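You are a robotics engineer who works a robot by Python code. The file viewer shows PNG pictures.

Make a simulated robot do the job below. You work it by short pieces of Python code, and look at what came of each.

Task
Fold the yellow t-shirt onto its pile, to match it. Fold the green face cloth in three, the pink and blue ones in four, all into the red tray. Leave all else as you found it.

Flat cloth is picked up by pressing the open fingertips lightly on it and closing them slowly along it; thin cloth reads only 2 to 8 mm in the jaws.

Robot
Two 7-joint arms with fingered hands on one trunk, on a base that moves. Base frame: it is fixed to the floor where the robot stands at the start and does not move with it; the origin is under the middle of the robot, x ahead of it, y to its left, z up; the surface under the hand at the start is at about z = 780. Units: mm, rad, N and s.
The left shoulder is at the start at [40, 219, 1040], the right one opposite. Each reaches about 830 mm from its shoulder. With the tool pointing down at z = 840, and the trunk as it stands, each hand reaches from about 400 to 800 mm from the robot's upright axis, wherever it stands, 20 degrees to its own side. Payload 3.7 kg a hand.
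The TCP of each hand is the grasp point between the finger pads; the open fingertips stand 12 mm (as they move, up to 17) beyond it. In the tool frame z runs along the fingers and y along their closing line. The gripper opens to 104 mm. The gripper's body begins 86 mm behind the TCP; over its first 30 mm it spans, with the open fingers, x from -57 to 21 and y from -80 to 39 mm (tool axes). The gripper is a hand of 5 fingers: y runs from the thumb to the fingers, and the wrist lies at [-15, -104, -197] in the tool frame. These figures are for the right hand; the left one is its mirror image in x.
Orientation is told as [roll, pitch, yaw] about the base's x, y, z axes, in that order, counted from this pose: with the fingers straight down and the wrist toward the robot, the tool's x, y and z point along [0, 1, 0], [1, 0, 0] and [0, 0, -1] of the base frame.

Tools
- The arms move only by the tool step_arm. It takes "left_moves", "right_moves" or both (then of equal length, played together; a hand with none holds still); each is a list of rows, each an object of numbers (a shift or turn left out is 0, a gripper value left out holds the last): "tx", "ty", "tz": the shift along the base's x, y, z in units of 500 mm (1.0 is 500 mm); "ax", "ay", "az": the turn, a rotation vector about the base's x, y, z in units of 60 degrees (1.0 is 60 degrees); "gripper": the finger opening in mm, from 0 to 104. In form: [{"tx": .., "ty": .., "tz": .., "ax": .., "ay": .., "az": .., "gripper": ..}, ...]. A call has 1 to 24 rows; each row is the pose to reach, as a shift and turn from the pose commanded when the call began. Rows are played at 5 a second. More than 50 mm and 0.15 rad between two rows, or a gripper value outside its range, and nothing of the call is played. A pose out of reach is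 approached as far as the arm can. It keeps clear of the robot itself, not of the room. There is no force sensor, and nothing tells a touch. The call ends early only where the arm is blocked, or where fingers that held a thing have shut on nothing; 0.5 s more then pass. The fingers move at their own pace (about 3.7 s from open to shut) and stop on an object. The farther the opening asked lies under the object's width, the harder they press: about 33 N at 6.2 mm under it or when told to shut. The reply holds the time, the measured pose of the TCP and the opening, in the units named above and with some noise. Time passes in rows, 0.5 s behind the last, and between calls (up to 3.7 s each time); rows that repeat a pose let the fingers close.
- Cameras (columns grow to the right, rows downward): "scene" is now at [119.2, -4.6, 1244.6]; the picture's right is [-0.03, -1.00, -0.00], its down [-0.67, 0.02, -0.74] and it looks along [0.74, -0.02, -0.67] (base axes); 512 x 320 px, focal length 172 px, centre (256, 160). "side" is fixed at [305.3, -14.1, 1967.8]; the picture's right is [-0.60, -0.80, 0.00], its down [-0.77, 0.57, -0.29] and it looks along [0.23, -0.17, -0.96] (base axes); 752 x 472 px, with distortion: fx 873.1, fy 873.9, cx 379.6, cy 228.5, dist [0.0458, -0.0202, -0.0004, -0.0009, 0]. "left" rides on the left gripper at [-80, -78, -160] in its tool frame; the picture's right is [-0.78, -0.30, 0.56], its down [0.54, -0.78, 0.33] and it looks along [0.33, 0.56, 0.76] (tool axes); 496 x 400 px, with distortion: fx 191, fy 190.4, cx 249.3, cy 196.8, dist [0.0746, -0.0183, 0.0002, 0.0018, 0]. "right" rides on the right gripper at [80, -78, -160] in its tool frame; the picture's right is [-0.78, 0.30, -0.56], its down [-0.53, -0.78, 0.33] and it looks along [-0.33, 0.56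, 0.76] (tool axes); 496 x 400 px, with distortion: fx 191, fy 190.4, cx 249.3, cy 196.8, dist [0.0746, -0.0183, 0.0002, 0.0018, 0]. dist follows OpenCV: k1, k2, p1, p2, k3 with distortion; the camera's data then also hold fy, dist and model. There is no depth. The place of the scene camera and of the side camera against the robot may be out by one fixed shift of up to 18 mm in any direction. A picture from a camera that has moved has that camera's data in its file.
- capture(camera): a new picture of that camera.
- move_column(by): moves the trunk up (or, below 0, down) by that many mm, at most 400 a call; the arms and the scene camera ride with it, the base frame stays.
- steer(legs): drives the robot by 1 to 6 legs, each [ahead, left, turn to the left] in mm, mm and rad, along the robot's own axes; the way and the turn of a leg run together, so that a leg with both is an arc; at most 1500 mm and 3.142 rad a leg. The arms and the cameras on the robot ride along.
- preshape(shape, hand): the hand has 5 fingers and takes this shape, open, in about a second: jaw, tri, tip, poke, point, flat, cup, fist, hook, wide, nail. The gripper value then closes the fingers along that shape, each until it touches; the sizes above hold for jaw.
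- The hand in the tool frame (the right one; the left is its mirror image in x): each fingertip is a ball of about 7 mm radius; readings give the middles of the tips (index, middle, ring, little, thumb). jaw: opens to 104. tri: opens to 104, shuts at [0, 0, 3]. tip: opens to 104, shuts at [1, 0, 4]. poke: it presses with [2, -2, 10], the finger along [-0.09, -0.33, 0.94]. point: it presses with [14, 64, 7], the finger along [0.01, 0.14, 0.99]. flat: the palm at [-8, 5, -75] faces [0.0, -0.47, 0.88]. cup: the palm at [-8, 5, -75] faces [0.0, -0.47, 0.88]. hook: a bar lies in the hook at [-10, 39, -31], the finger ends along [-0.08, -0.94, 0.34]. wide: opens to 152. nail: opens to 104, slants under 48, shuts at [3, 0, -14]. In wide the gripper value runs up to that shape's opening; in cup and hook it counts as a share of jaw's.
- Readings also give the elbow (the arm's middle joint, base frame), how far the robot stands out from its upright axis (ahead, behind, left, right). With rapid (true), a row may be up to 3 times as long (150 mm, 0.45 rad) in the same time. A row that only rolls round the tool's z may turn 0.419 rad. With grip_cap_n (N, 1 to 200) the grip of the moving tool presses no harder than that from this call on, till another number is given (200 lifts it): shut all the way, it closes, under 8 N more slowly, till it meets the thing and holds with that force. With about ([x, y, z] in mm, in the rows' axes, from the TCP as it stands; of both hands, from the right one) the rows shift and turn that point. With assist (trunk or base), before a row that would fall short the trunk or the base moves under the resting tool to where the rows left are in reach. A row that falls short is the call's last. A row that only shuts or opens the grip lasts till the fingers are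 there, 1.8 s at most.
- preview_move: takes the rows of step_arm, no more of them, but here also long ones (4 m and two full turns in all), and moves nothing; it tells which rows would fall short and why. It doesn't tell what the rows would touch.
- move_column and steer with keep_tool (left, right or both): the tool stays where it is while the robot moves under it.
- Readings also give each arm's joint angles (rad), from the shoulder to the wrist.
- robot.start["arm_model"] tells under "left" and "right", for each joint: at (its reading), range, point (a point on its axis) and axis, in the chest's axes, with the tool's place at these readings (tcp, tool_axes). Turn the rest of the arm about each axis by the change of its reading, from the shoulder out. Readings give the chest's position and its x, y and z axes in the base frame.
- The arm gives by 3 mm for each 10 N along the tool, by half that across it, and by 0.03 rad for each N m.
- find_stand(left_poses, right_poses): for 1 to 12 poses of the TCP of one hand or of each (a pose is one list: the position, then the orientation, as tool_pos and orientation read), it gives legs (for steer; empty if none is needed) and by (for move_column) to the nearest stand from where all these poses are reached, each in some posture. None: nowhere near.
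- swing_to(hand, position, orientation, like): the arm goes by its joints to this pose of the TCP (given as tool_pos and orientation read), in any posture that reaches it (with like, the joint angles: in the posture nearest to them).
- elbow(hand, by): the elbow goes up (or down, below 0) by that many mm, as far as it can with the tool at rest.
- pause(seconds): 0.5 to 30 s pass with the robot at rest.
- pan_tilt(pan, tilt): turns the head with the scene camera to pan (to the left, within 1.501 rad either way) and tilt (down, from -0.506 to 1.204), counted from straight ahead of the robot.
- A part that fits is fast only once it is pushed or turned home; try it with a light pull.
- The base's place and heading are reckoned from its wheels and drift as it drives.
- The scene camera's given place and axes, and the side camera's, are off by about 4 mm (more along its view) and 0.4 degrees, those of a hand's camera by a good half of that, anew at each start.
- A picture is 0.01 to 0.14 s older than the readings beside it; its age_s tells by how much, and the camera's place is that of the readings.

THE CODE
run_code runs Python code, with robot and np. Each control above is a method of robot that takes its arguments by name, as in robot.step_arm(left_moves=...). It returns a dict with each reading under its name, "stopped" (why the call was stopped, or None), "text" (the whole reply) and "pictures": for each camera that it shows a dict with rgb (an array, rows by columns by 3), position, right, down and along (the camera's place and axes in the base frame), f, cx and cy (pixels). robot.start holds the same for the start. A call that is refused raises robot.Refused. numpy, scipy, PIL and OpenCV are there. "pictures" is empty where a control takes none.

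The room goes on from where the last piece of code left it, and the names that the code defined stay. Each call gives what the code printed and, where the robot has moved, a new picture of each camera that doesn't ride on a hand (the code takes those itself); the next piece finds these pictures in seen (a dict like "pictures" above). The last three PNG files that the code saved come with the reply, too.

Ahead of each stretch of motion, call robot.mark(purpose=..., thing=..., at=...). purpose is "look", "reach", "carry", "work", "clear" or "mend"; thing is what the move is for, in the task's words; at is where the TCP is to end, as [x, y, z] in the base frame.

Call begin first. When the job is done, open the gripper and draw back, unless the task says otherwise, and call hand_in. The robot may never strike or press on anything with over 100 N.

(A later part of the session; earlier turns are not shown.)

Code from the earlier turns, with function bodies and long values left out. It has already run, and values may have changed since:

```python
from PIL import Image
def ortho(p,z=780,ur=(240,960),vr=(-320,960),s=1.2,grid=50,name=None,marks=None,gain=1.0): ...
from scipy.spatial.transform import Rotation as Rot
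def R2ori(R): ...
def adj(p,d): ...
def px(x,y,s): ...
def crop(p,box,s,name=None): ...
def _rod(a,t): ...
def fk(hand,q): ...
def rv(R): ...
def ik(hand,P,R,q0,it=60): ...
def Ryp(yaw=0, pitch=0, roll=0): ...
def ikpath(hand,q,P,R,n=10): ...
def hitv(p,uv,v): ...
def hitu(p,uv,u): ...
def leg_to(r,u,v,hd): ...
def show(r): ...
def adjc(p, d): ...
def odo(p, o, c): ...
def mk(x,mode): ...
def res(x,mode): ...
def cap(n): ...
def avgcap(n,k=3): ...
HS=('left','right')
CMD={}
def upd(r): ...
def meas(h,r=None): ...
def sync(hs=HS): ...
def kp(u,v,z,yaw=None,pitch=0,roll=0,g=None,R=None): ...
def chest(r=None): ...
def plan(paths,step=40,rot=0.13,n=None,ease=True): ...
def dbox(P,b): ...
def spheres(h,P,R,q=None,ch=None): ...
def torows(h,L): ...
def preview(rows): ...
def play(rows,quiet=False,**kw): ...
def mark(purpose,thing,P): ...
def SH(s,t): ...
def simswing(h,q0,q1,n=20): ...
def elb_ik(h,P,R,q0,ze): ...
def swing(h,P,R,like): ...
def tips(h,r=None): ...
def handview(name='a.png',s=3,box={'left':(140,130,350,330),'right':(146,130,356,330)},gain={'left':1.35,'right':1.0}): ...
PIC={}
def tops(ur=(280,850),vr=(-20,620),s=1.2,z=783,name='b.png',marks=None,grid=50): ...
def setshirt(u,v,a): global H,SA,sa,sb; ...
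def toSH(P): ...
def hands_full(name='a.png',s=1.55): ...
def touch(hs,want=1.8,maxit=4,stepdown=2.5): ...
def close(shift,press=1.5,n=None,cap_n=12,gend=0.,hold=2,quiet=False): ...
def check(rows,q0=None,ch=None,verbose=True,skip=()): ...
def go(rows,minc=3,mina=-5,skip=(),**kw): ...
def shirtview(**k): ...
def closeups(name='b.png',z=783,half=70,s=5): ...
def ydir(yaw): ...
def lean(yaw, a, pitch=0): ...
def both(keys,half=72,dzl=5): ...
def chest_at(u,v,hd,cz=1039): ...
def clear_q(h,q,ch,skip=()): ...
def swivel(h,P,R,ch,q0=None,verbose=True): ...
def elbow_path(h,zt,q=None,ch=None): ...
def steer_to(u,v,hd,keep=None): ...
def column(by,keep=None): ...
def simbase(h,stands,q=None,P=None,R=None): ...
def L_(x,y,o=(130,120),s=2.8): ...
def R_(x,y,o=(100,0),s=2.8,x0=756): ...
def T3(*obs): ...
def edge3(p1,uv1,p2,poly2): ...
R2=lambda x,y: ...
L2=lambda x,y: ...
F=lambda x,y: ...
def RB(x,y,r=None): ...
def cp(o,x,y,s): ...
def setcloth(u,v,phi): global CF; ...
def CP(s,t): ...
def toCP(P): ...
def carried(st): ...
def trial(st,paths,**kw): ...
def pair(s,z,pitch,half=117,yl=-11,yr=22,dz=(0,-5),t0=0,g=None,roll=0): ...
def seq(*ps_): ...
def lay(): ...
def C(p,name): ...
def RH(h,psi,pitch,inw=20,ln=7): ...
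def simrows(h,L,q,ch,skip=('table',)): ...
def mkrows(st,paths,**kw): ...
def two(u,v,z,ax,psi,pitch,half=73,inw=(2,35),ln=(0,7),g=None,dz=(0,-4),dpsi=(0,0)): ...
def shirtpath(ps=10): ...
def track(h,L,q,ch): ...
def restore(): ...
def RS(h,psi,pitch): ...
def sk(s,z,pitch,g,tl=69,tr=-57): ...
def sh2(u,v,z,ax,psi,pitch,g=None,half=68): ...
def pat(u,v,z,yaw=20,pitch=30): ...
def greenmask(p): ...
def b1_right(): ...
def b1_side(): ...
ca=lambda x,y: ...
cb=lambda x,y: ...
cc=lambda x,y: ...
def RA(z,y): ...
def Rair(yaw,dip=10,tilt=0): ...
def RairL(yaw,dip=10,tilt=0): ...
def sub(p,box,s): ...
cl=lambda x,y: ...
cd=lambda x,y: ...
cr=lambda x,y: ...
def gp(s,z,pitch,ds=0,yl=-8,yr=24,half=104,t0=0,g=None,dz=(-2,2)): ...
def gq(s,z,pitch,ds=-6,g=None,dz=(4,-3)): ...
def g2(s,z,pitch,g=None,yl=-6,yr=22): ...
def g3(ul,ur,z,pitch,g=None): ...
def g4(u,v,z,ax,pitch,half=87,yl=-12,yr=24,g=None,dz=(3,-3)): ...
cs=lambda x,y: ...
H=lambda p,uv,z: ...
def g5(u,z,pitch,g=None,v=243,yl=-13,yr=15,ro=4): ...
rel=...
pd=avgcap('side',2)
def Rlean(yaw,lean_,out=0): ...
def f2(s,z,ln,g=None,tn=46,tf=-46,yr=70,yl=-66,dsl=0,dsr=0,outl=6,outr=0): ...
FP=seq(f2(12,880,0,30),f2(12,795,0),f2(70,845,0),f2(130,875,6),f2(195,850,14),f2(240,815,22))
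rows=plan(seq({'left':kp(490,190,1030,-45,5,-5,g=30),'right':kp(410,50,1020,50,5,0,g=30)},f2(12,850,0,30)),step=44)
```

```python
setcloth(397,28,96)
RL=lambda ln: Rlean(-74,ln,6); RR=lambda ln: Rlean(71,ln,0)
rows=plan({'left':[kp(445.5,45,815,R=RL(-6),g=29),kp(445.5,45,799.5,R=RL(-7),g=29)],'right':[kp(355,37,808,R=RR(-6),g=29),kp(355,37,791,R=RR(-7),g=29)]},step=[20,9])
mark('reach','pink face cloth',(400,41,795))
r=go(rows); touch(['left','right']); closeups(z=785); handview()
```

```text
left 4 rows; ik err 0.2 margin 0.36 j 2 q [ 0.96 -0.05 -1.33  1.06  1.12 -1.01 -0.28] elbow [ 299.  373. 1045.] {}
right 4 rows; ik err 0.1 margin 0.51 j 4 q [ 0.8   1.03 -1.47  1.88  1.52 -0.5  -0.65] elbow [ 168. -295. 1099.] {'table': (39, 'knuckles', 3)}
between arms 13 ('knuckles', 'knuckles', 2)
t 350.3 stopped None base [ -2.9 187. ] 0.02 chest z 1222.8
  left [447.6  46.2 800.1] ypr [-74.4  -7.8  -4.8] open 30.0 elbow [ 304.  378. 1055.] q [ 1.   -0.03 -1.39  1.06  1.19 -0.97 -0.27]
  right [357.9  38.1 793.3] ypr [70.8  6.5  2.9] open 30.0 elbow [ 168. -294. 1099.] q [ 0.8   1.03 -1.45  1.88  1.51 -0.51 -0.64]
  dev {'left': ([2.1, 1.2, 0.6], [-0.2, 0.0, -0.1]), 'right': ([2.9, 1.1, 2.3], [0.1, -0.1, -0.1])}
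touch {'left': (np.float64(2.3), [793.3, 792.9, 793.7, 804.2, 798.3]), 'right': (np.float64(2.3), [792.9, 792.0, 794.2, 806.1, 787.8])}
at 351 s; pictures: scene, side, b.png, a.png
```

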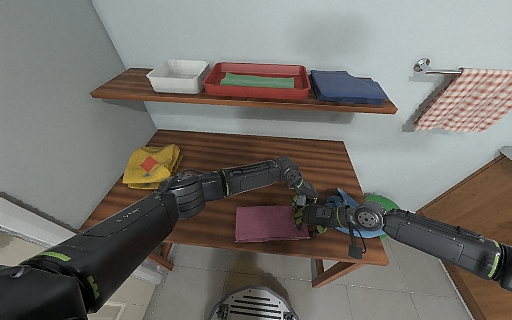

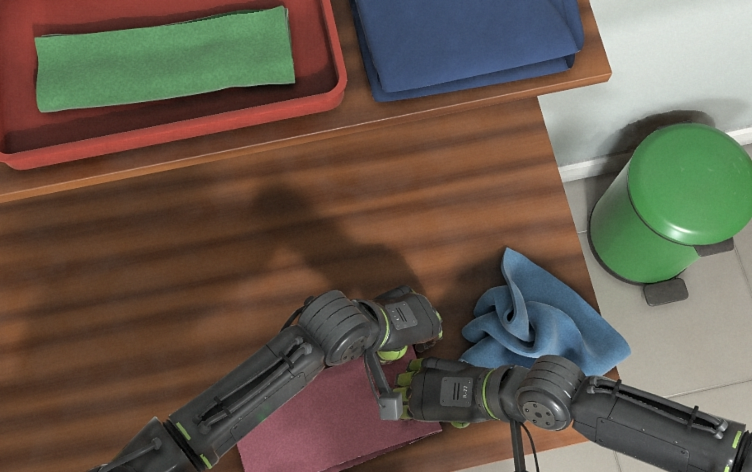

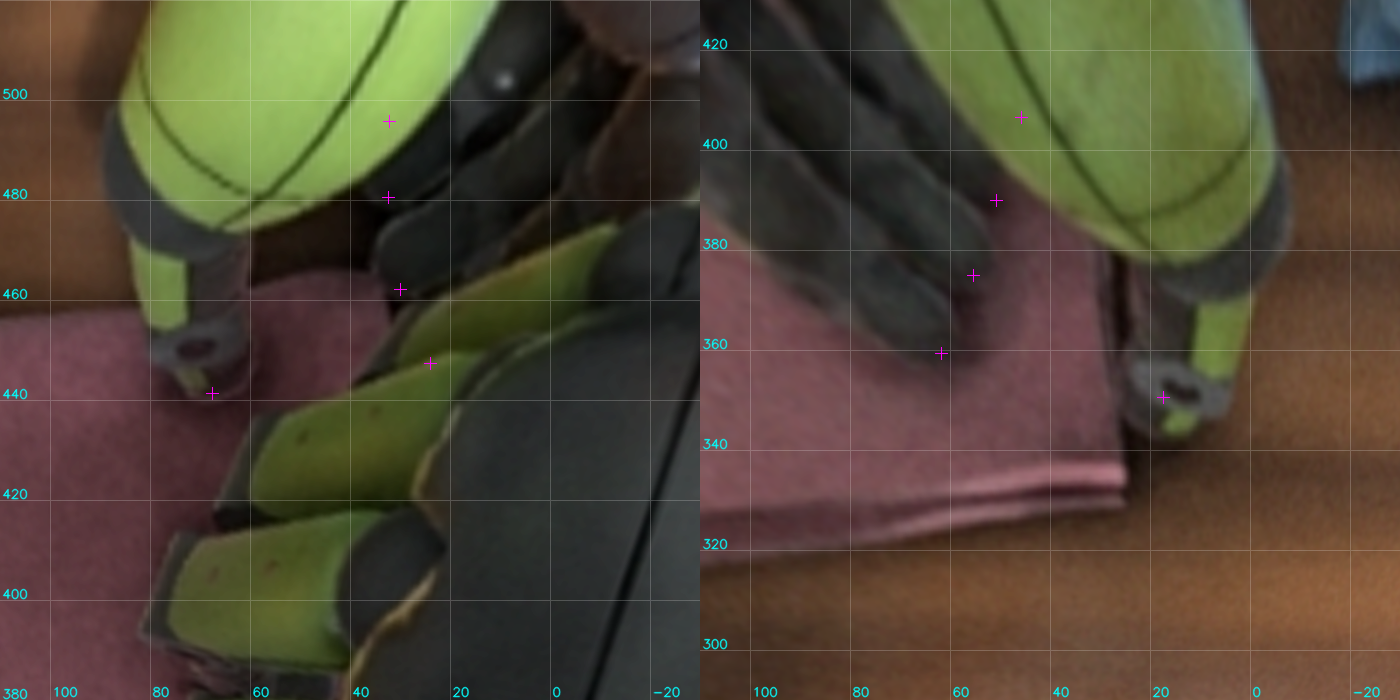

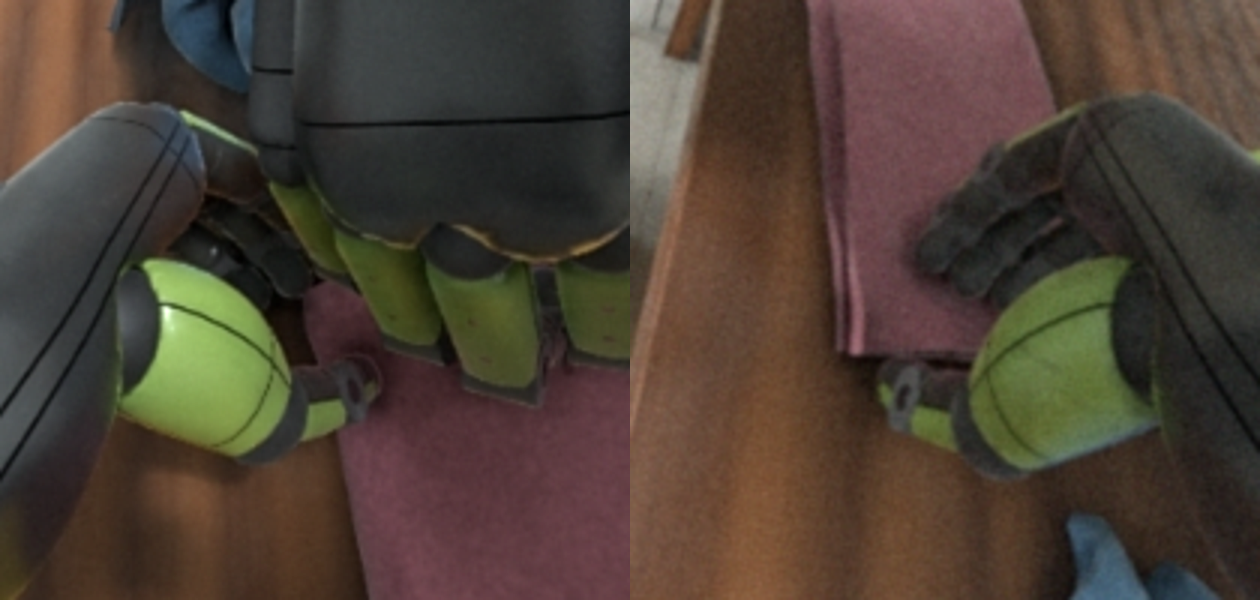

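```python
import inspect
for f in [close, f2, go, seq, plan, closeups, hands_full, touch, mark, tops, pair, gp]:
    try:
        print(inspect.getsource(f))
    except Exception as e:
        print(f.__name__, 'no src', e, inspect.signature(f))
show()
```

```text
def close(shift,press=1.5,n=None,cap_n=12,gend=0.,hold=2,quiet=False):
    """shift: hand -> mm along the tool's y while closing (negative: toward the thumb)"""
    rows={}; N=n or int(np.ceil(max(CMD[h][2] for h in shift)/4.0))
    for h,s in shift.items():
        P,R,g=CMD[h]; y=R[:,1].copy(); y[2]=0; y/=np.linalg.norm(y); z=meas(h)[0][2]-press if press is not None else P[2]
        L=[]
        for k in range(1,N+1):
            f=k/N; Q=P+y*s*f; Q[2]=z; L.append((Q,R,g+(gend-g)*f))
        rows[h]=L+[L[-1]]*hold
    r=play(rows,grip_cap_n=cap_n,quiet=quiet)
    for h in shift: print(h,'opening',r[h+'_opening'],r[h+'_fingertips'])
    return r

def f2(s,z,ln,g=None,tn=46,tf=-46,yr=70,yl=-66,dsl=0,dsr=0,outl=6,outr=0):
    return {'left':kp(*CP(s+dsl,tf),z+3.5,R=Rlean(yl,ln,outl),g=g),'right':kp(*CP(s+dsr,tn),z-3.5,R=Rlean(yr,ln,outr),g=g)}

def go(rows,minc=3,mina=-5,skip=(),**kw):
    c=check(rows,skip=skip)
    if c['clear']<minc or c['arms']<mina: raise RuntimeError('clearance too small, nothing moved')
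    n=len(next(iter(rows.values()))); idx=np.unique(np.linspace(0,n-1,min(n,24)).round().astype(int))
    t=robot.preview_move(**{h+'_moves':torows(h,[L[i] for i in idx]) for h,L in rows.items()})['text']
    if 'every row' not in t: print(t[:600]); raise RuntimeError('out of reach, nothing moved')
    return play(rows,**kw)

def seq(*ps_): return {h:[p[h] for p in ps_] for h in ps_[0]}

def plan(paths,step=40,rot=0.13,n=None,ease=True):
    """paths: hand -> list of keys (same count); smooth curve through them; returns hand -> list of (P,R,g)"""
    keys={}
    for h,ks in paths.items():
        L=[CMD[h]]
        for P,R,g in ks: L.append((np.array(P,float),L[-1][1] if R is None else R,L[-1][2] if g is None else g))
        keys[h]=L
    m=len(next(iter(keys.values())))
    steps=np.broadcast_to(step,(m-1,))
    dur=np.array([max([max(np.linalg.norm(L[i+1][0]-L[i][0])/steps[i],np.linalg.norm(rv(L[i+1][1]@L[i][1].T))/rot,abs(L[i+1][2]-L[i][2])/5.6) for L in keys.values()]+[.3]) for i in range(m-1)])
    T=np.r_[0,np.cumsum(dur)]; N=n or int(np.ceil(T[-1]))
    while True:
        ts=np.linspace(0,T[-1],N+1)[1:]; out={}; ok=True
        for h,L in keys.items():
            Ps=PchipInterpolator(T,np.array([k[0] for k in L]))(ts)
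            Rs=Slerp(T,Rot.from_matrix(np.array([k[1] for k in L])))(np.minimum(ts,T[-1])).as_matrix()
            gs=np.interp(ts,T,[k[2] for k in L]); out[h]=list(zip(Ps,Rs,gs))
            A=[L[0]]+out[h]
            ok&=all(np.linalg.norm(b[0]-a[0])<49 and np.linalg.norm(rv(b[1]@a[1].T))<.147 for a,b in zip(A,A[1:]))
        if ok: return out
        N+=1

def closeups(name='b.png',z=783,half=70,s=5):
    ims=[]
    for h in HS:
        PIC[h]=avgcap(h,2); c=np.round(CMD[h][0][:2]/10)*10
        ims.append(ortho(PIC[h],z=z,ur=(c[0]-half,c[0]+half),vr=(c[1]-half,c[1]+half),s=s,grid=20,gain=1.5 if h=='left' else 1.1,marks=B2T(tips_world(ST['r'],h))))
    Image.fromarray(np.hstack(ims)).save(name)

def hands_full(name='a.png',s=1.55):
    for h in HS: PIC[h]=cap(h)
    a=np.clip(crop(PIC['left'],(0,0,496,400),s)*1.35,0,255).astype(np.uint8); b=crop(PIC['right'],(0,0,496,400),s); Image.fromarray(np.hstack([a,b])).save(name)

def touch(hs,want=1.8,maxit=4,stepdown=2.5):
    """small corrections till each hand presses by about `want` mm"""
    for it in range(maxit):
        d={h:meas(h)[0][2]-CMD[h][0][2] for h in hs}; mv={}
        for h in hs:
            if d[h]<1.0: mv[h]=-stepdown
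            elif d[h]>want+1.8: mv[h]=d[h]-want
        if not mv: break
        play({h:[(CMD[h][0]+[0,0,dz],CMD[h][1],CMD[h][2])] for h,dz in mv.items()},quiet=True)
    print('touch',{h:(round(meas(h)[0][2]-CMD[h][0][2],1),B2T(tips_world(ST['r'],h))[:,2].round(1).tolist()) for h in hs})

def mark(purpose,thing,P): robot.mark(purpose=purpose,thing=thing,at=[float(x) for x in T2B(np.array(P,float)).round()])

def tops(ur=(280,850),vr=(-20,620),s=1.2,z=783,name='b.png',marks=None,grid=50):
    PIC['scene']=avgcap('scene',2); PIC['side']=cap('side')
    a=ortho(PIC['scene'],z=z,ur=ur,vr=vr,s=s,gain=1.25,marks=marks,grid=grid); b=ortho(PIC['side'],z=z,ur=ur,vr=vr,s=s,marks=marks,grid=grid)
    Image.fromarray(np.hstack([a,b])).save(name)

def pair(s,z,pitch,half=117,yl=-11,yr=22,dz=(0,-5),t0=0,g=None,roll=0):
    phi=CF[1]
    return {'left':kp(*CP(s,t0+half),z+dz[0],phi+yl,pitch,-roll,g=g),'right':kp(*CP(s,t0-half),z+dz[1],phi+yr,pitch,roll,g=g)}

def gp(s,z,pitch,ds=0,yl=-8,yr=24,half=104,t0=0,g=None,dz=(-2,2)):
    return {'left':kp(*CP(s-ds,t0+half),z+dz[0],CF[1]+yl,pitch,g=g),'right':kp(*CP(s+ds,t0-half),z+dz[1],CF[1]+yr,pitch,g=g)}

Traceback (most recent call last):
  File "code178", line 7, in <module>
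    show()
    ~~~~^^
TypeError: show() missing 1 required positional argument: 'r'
at 351 s; pictures: none, as the robot has not moved
```

```python
for h in HS: print(h, CMD[h][0].round(1), CMD[h][2], meas(h)[0].round(1))
hands_full('a.png'); closeups('b.png'); tops(ur=(260,620),vr=(-60,360),s=1.7,name='c.png')
```

```text
left [445.5  45.  797. ] 29.0 [447.5  45.3 799.3]
right [355.  37. 791.] 29.0 [358.   38.3 793.3]
at 351 s; pictures: a.png, b.png, c.png
```

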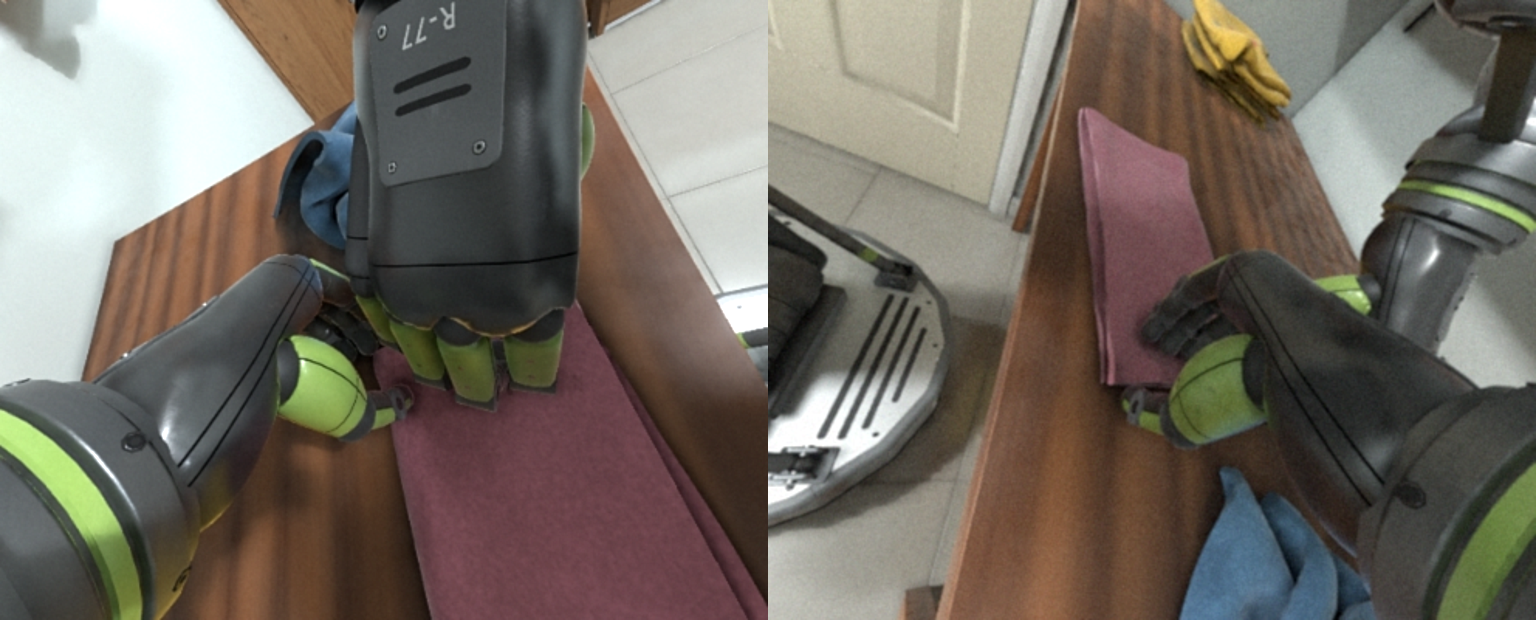

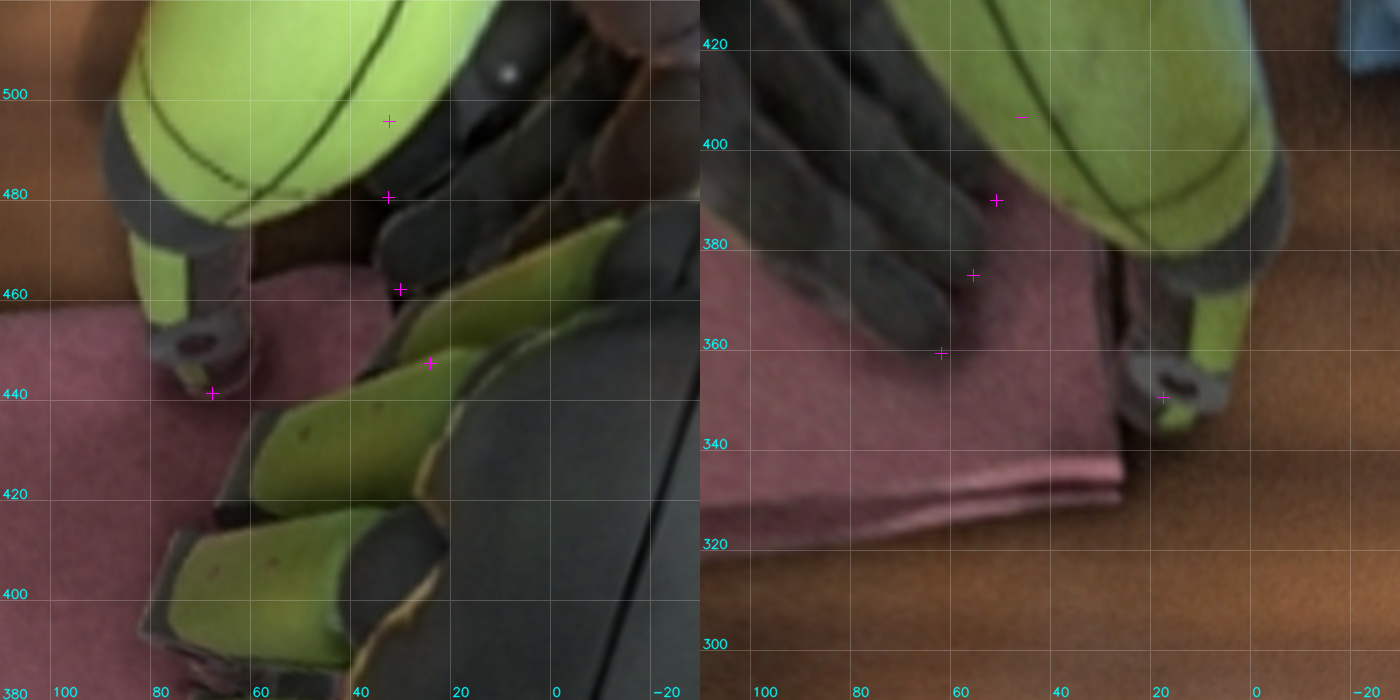

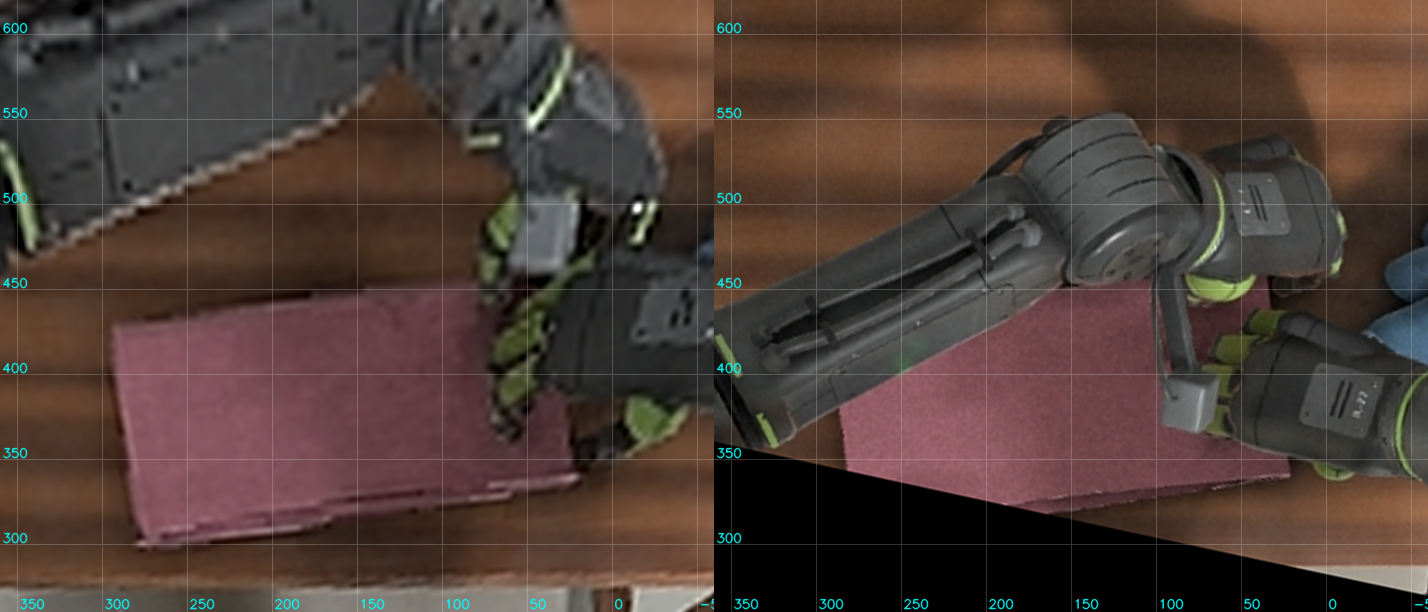

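```python
r=close({'left':-12,'right':8},press=1.8)
handview('a.png'); closeups('b.png')
```

```text
t 353.5 stopped None base [ -2.9 187. ] 0.02 chest z 1222.5
  left [444.2  56.5 799. ] ypr [-74.5  -7.7  -4.9] open 12.2 elbow [ 306.  391. 1056.] q [ 1.01  0.01 -1.42  1.12  1.21 -0.96 -0.25]
  right [360.6  45.7 792.8] ypr [70.9  6.7  2.8] open 13.7 elbow [ 172. -289. 1095.] q [ 0.8   1.01 -1.45  1.87  1.48 -0.51 -0.61]
  dev {'left': ([2.0, -0.0, 1.5], [-0.3, 0.1, -0.2]), 'right': ([3.0, 1.1, 1.3], [0.3, -0.3, 0.0])}
left opening 12.2 [[-6.5, 12.3, 5.1], [11.5, 14.1, 4.6], [28.9, 9.9, -0.2], [42.2, 11.2, -11.6], [-0.7, -5.7, 1.7]]
right opening 13.7 [[6.5, 11.6, 2.8], [-10.1, 11.2, 3.0], [-28.0, 9.9, -0.2], [-41.6, 10.8, -12.1], [1.1, -6.1, -0.3]]
at 353 s; pictures: scene, side, a.png, b.png
```

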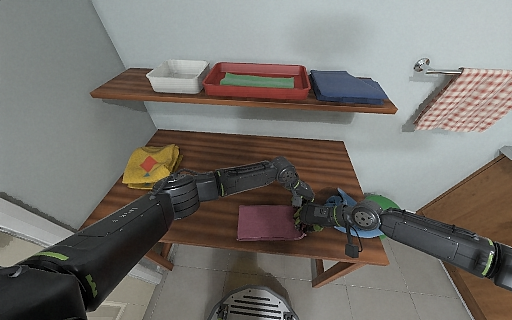

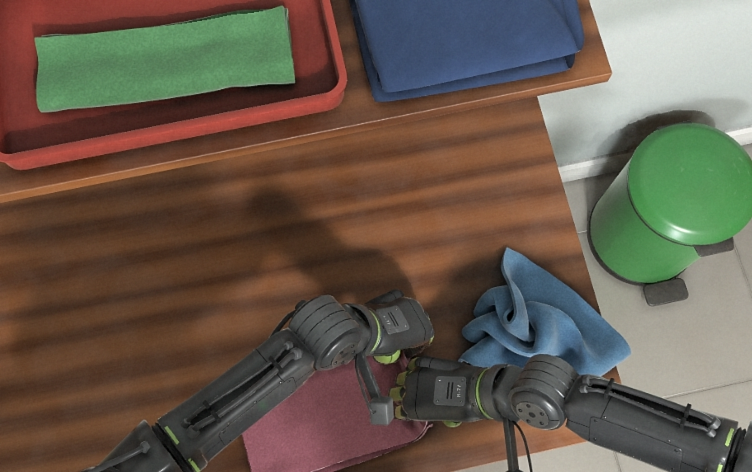

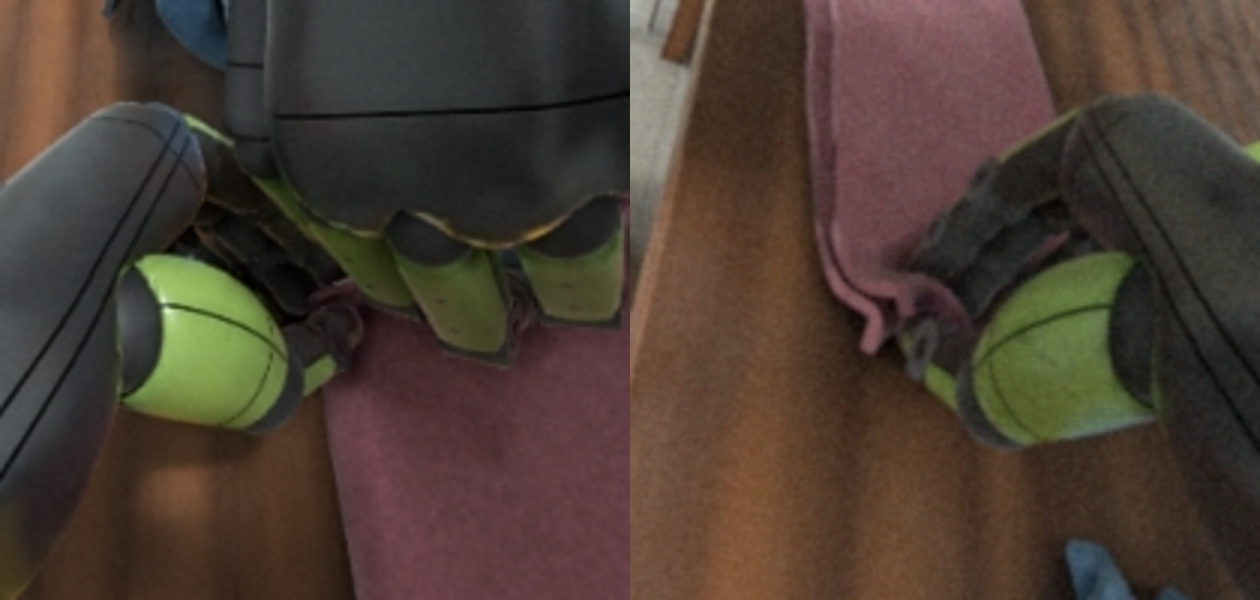

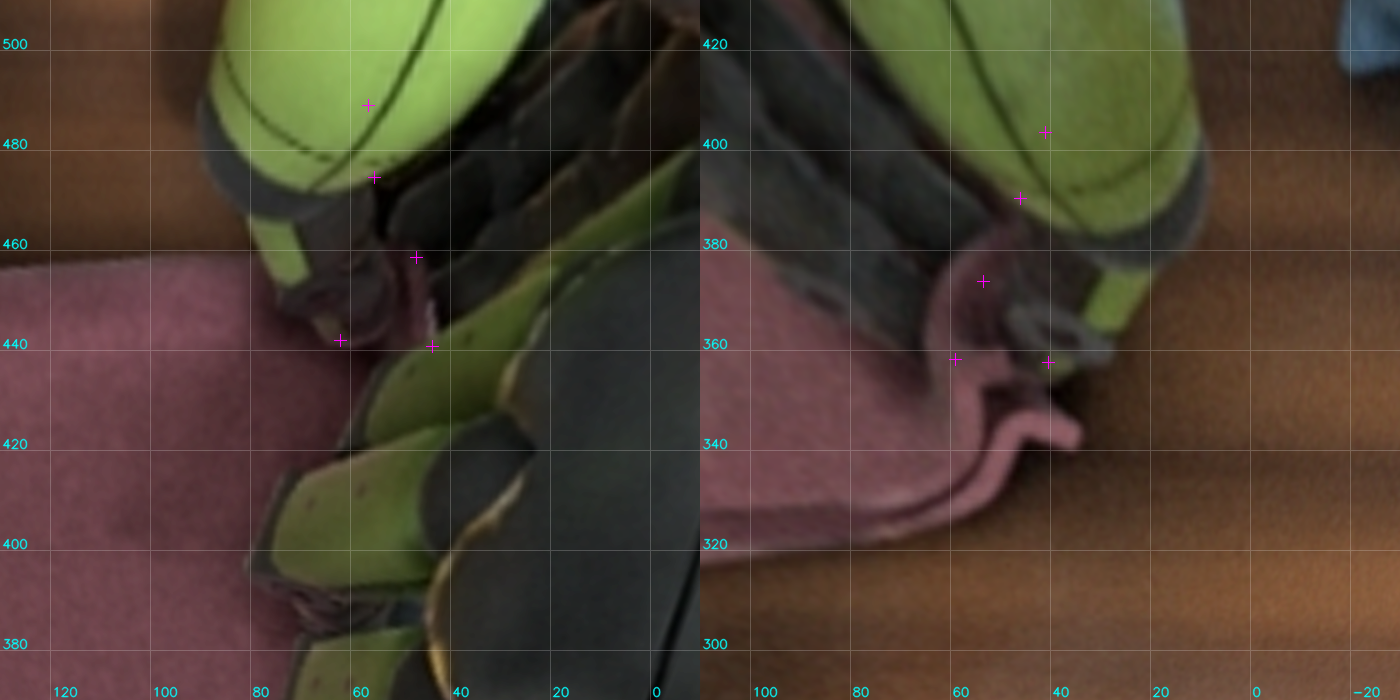

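```python
for h in HS: print(h, np.round(toCP(CMD[h][0][:2]),1))
rows=plan(seq(f2(35,812,-7,tn=41,tf=-48,yr=71,yl=-74),f2(75,846,0,tn=42,tf=-48,yr=71,yl=-72),f2(130,868,8,tn=42,tf=-48,yr=71,yl=-69),f2(180,858,15,tn=42,tf=-48,yr=70,yl=-66)),step=24)
c=check(rows)
```

```text
left [ 23.7 -48. ]
right [20.6 37.4]
left 8 rows; ik err 0.0 margin 0.46 j 2 q [ 0.82  0.68 -1.21  1.74  1.42 -0.72 -0.34] elbow [ 230.  592. 1053.] {}
right 8 rows; ik err 0.1 margin 0.39 j 4 q [ 1.    0.41 -1.51  2.01  0.79 -1.28  0.34] elbow [ 291. -139. 1063.] {}
between arms 11 ('knuckles', 'knuckles', 0)
at 353 s; pictures: none, as the robot has not moved
```

```python
def f3(s,z,ln,g=None,yr=70,yl=-66,dt=0,**k):
    d=10*(s-22)/218+dt
    return f2(s,z,ln,g=g,tn=38+d,tf=-48+d,yr=yr,yl=yl,**k)
rows=plan(seq(f3(36,812,-6,yr=71,yl=-74,dsl=1,dsr=-1),f3(75,846,0,yr=71,yl=-72),f3(130,868,8,yr=71,yl=-69),f3(180,858,15)),step=22)
mark('work','pink face cloth',(*CP(180,0),858))
r=go(rows)
hands_full('a.png'); tops(ur=(260,620),vr=(-20,400),s=1.7,name='c.png')
```

```text
left 9 rows; ik err 0.0 margin 0.47 j 2 q [ 0.82  0.69 -1.22  1.76  1.4  -0.71 -0.31] elbow [ 228.  595. 1053.] {}
right 9 rows; ik err 0.0 margin 0.39 j 4 q [ 1.    0.41 -1.51  2.02  0.78 -1.29  0.34] elbow [ 290. -140. 1061.] {}
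between arms 8 ('palm', 'knuckles', 8)
t 355.8 stopped None base [ -2.9 187.1] 0.02 chest z 1221.3
  left [420.6 215.1 860.9] ypr [-64.8  12.4 -10.4] open 11.8 elbow [ 225.  597. 1052.] q [ 0.81  0.7  -1.21  1.77  1.4  -0.71 -0.3 ]
  right [335.9 205.1 854.1] ypr [ 69.2 -13.5  -6.9] open 11.4 elbow [ 290. -139. 1062.] q [ 1.    0.4  -1.51  2.02  0.78 -1.29  0.34]
  dev {'left': ([1.9, 3.8, -0.6], [0.0, -0.1, 0.1]), 'right': ([2.7, 2.8, -0.4], [-0.1, -0.2, 0.1])}
at 356 s; pictures: scene, side, a.png, c.png
```

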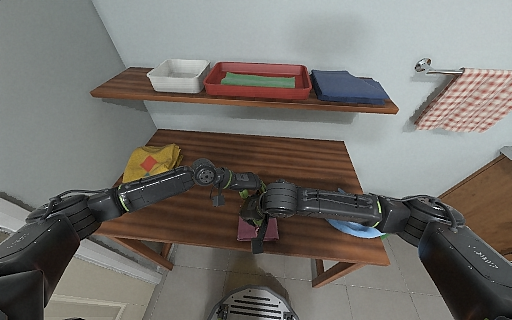

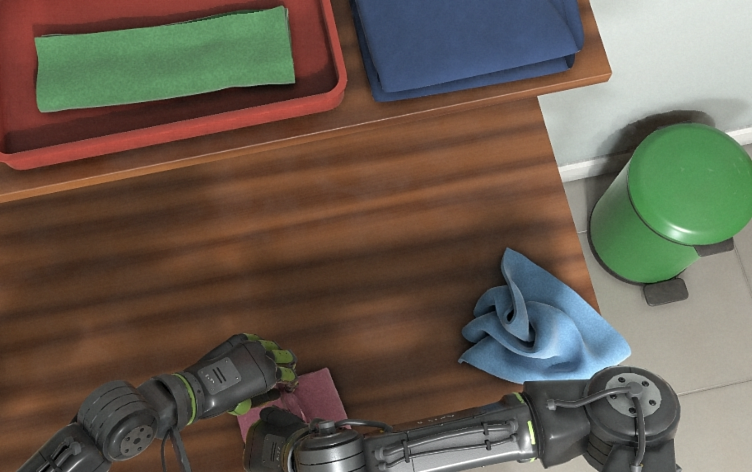

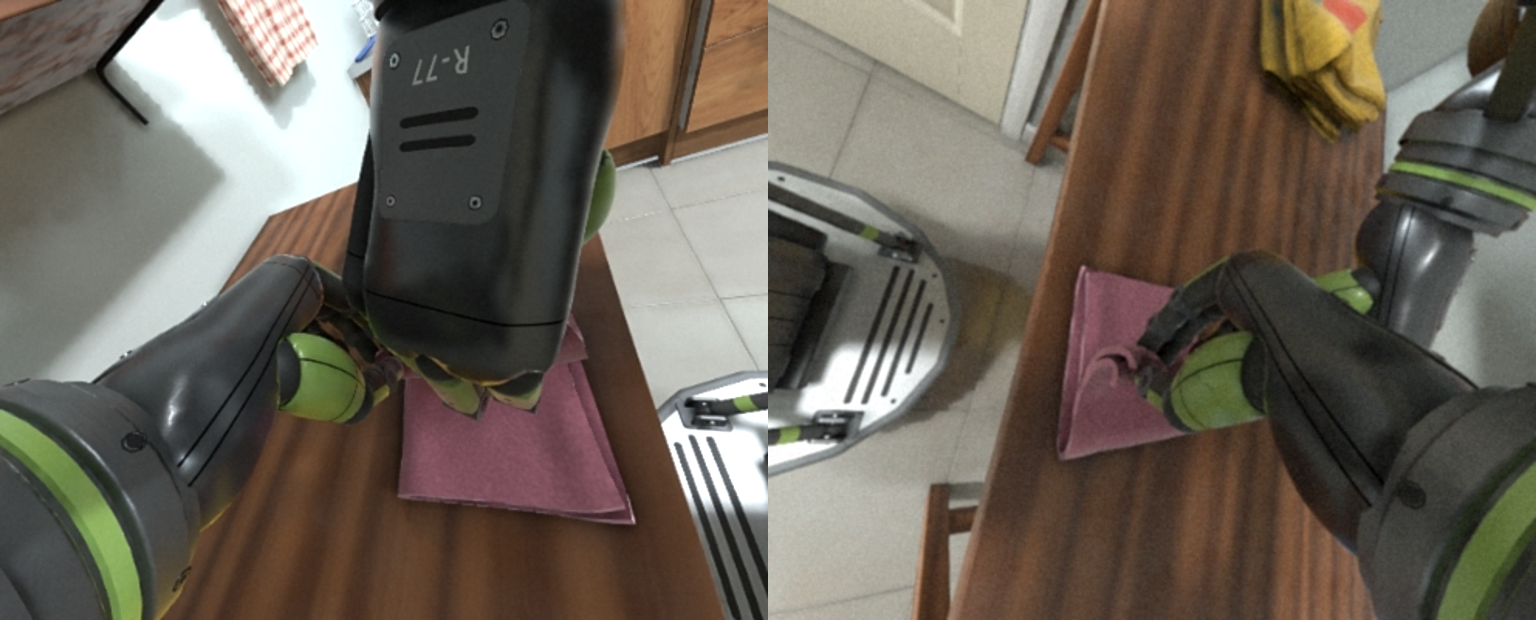

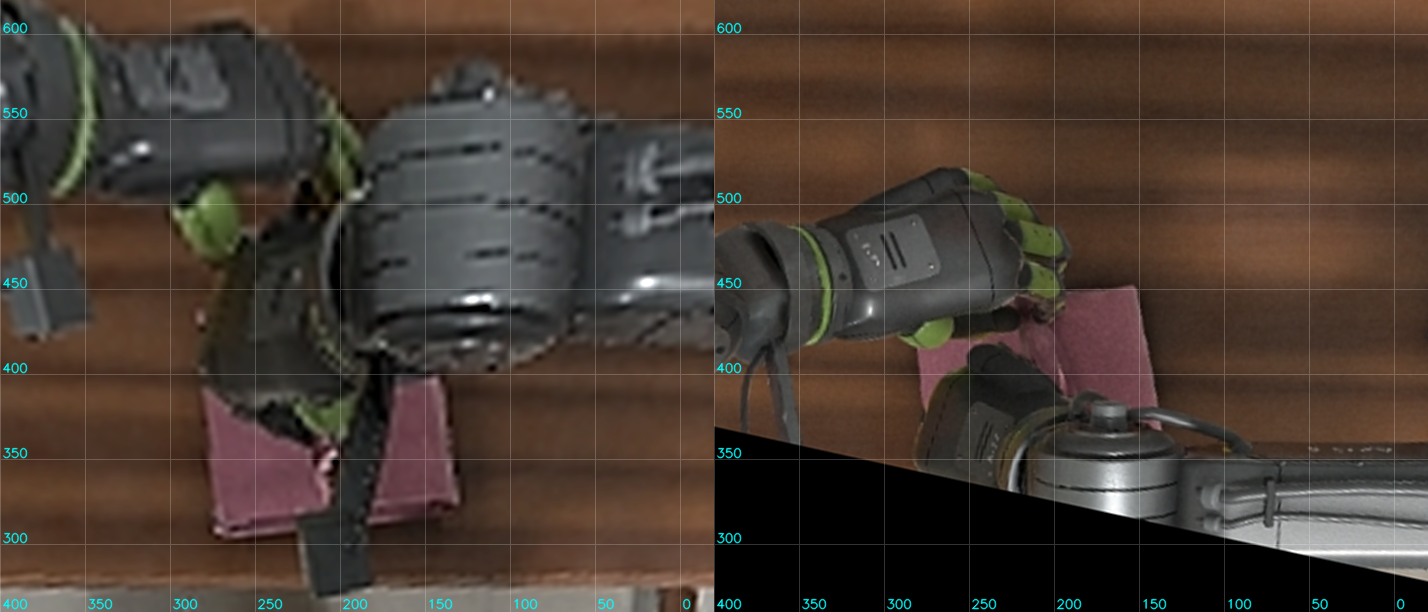

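```python
ims=[]
for h in HS:
    PIC[h]=avgcap(h,2); ims.append(ortho(PIC[h],z=785,ur=(280,480),vr=(110,320),s=3.4,grid=20,gain=1.4 if h=='left' else 1.1))
Image.fromarray(np.hstack(ims)).save('b.png')
handview('a.png')
```

```text
at 356 s; pictures: b.png, a.png
```

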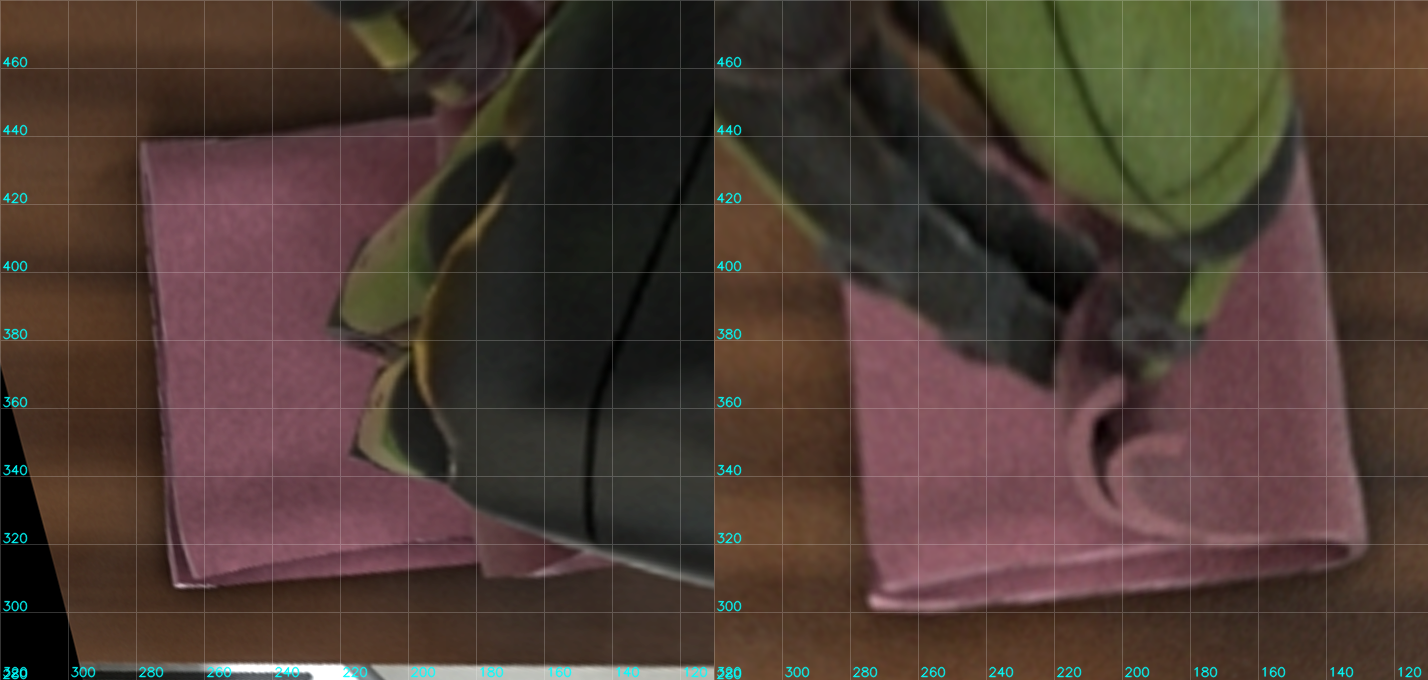

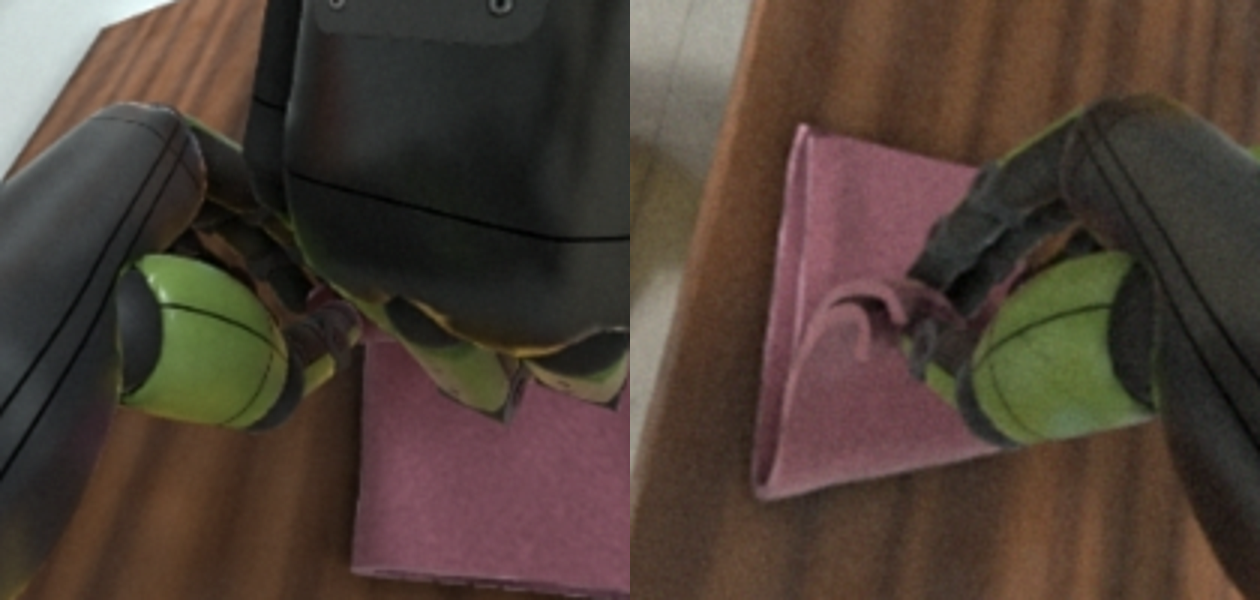

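```python
rows=plan(seq(f3(212,838,19,dt=-6,dsl=-2,dsr=1),f3(234,816,22,dt=-8,dsl=-3,dsr=2)),step=14)
mark('work','pink face cloth',(*CP(234,0),816))
r=go(rows)
ims=[]
for h in HS:
    PIC[h]=avgcap(h,2); ims.append(ortho(PIC[h],z=790,ur=(280,480),vr=(110,320),s=3.4,grid=20,gain=1.4 if h=='left' else 1.1))
Image.fromarray(np.hstack(ims)).save('b.png')
handview('a.png'); tops(ur=(260,620),vr=(-20,400),s=1.7,name='c.png')
```

```text
left 6 rows; ik err 0.0 margin 0.76 j 4 q [ 0.63  0.77 -1.1   1.64  1.77 -0.64 -0.81] elbow [ 186.  619. 1033.] {}
right 6 rows; ik err 0.0 margin 0.53 j 4 q [ 0.97  0.15 -1.59  1.76  0.71 -1.35  0.37] elbow [ 300.  -57. 1044.] {}
between arms 6 ('palm', 'knuckles', 5)
t 358.2 stopped None base [ -2.9 187.1] 0.02 chest z 1222.4
  left [421.  264.3 818.8] ypr [-63.7  18.9 -13.2] open 11.8 elbow [ 184.  616. 1036.] q [ 0.64  0.78 -1.1   1.63  1.79 -0.64 -0.83]
  right [334.8 259.6 811.5] ypr [ 68.6 -19.5 -10.1] open 11.4 elbow [ 300.  -58. 1046.] q [ 0.98  0.15 -1.6   1.75  0.71 -1.34  0.37]
  dev {'left': ([2.1, 1.7, -0.7], [-0.0, 0.2, 0.1]), 'right': ([1.9, 1.0, -1.0], [0.1, -0.1, 0.4])}
at 358 s; pictures: scene, side, b.png, a.png, c.png
```

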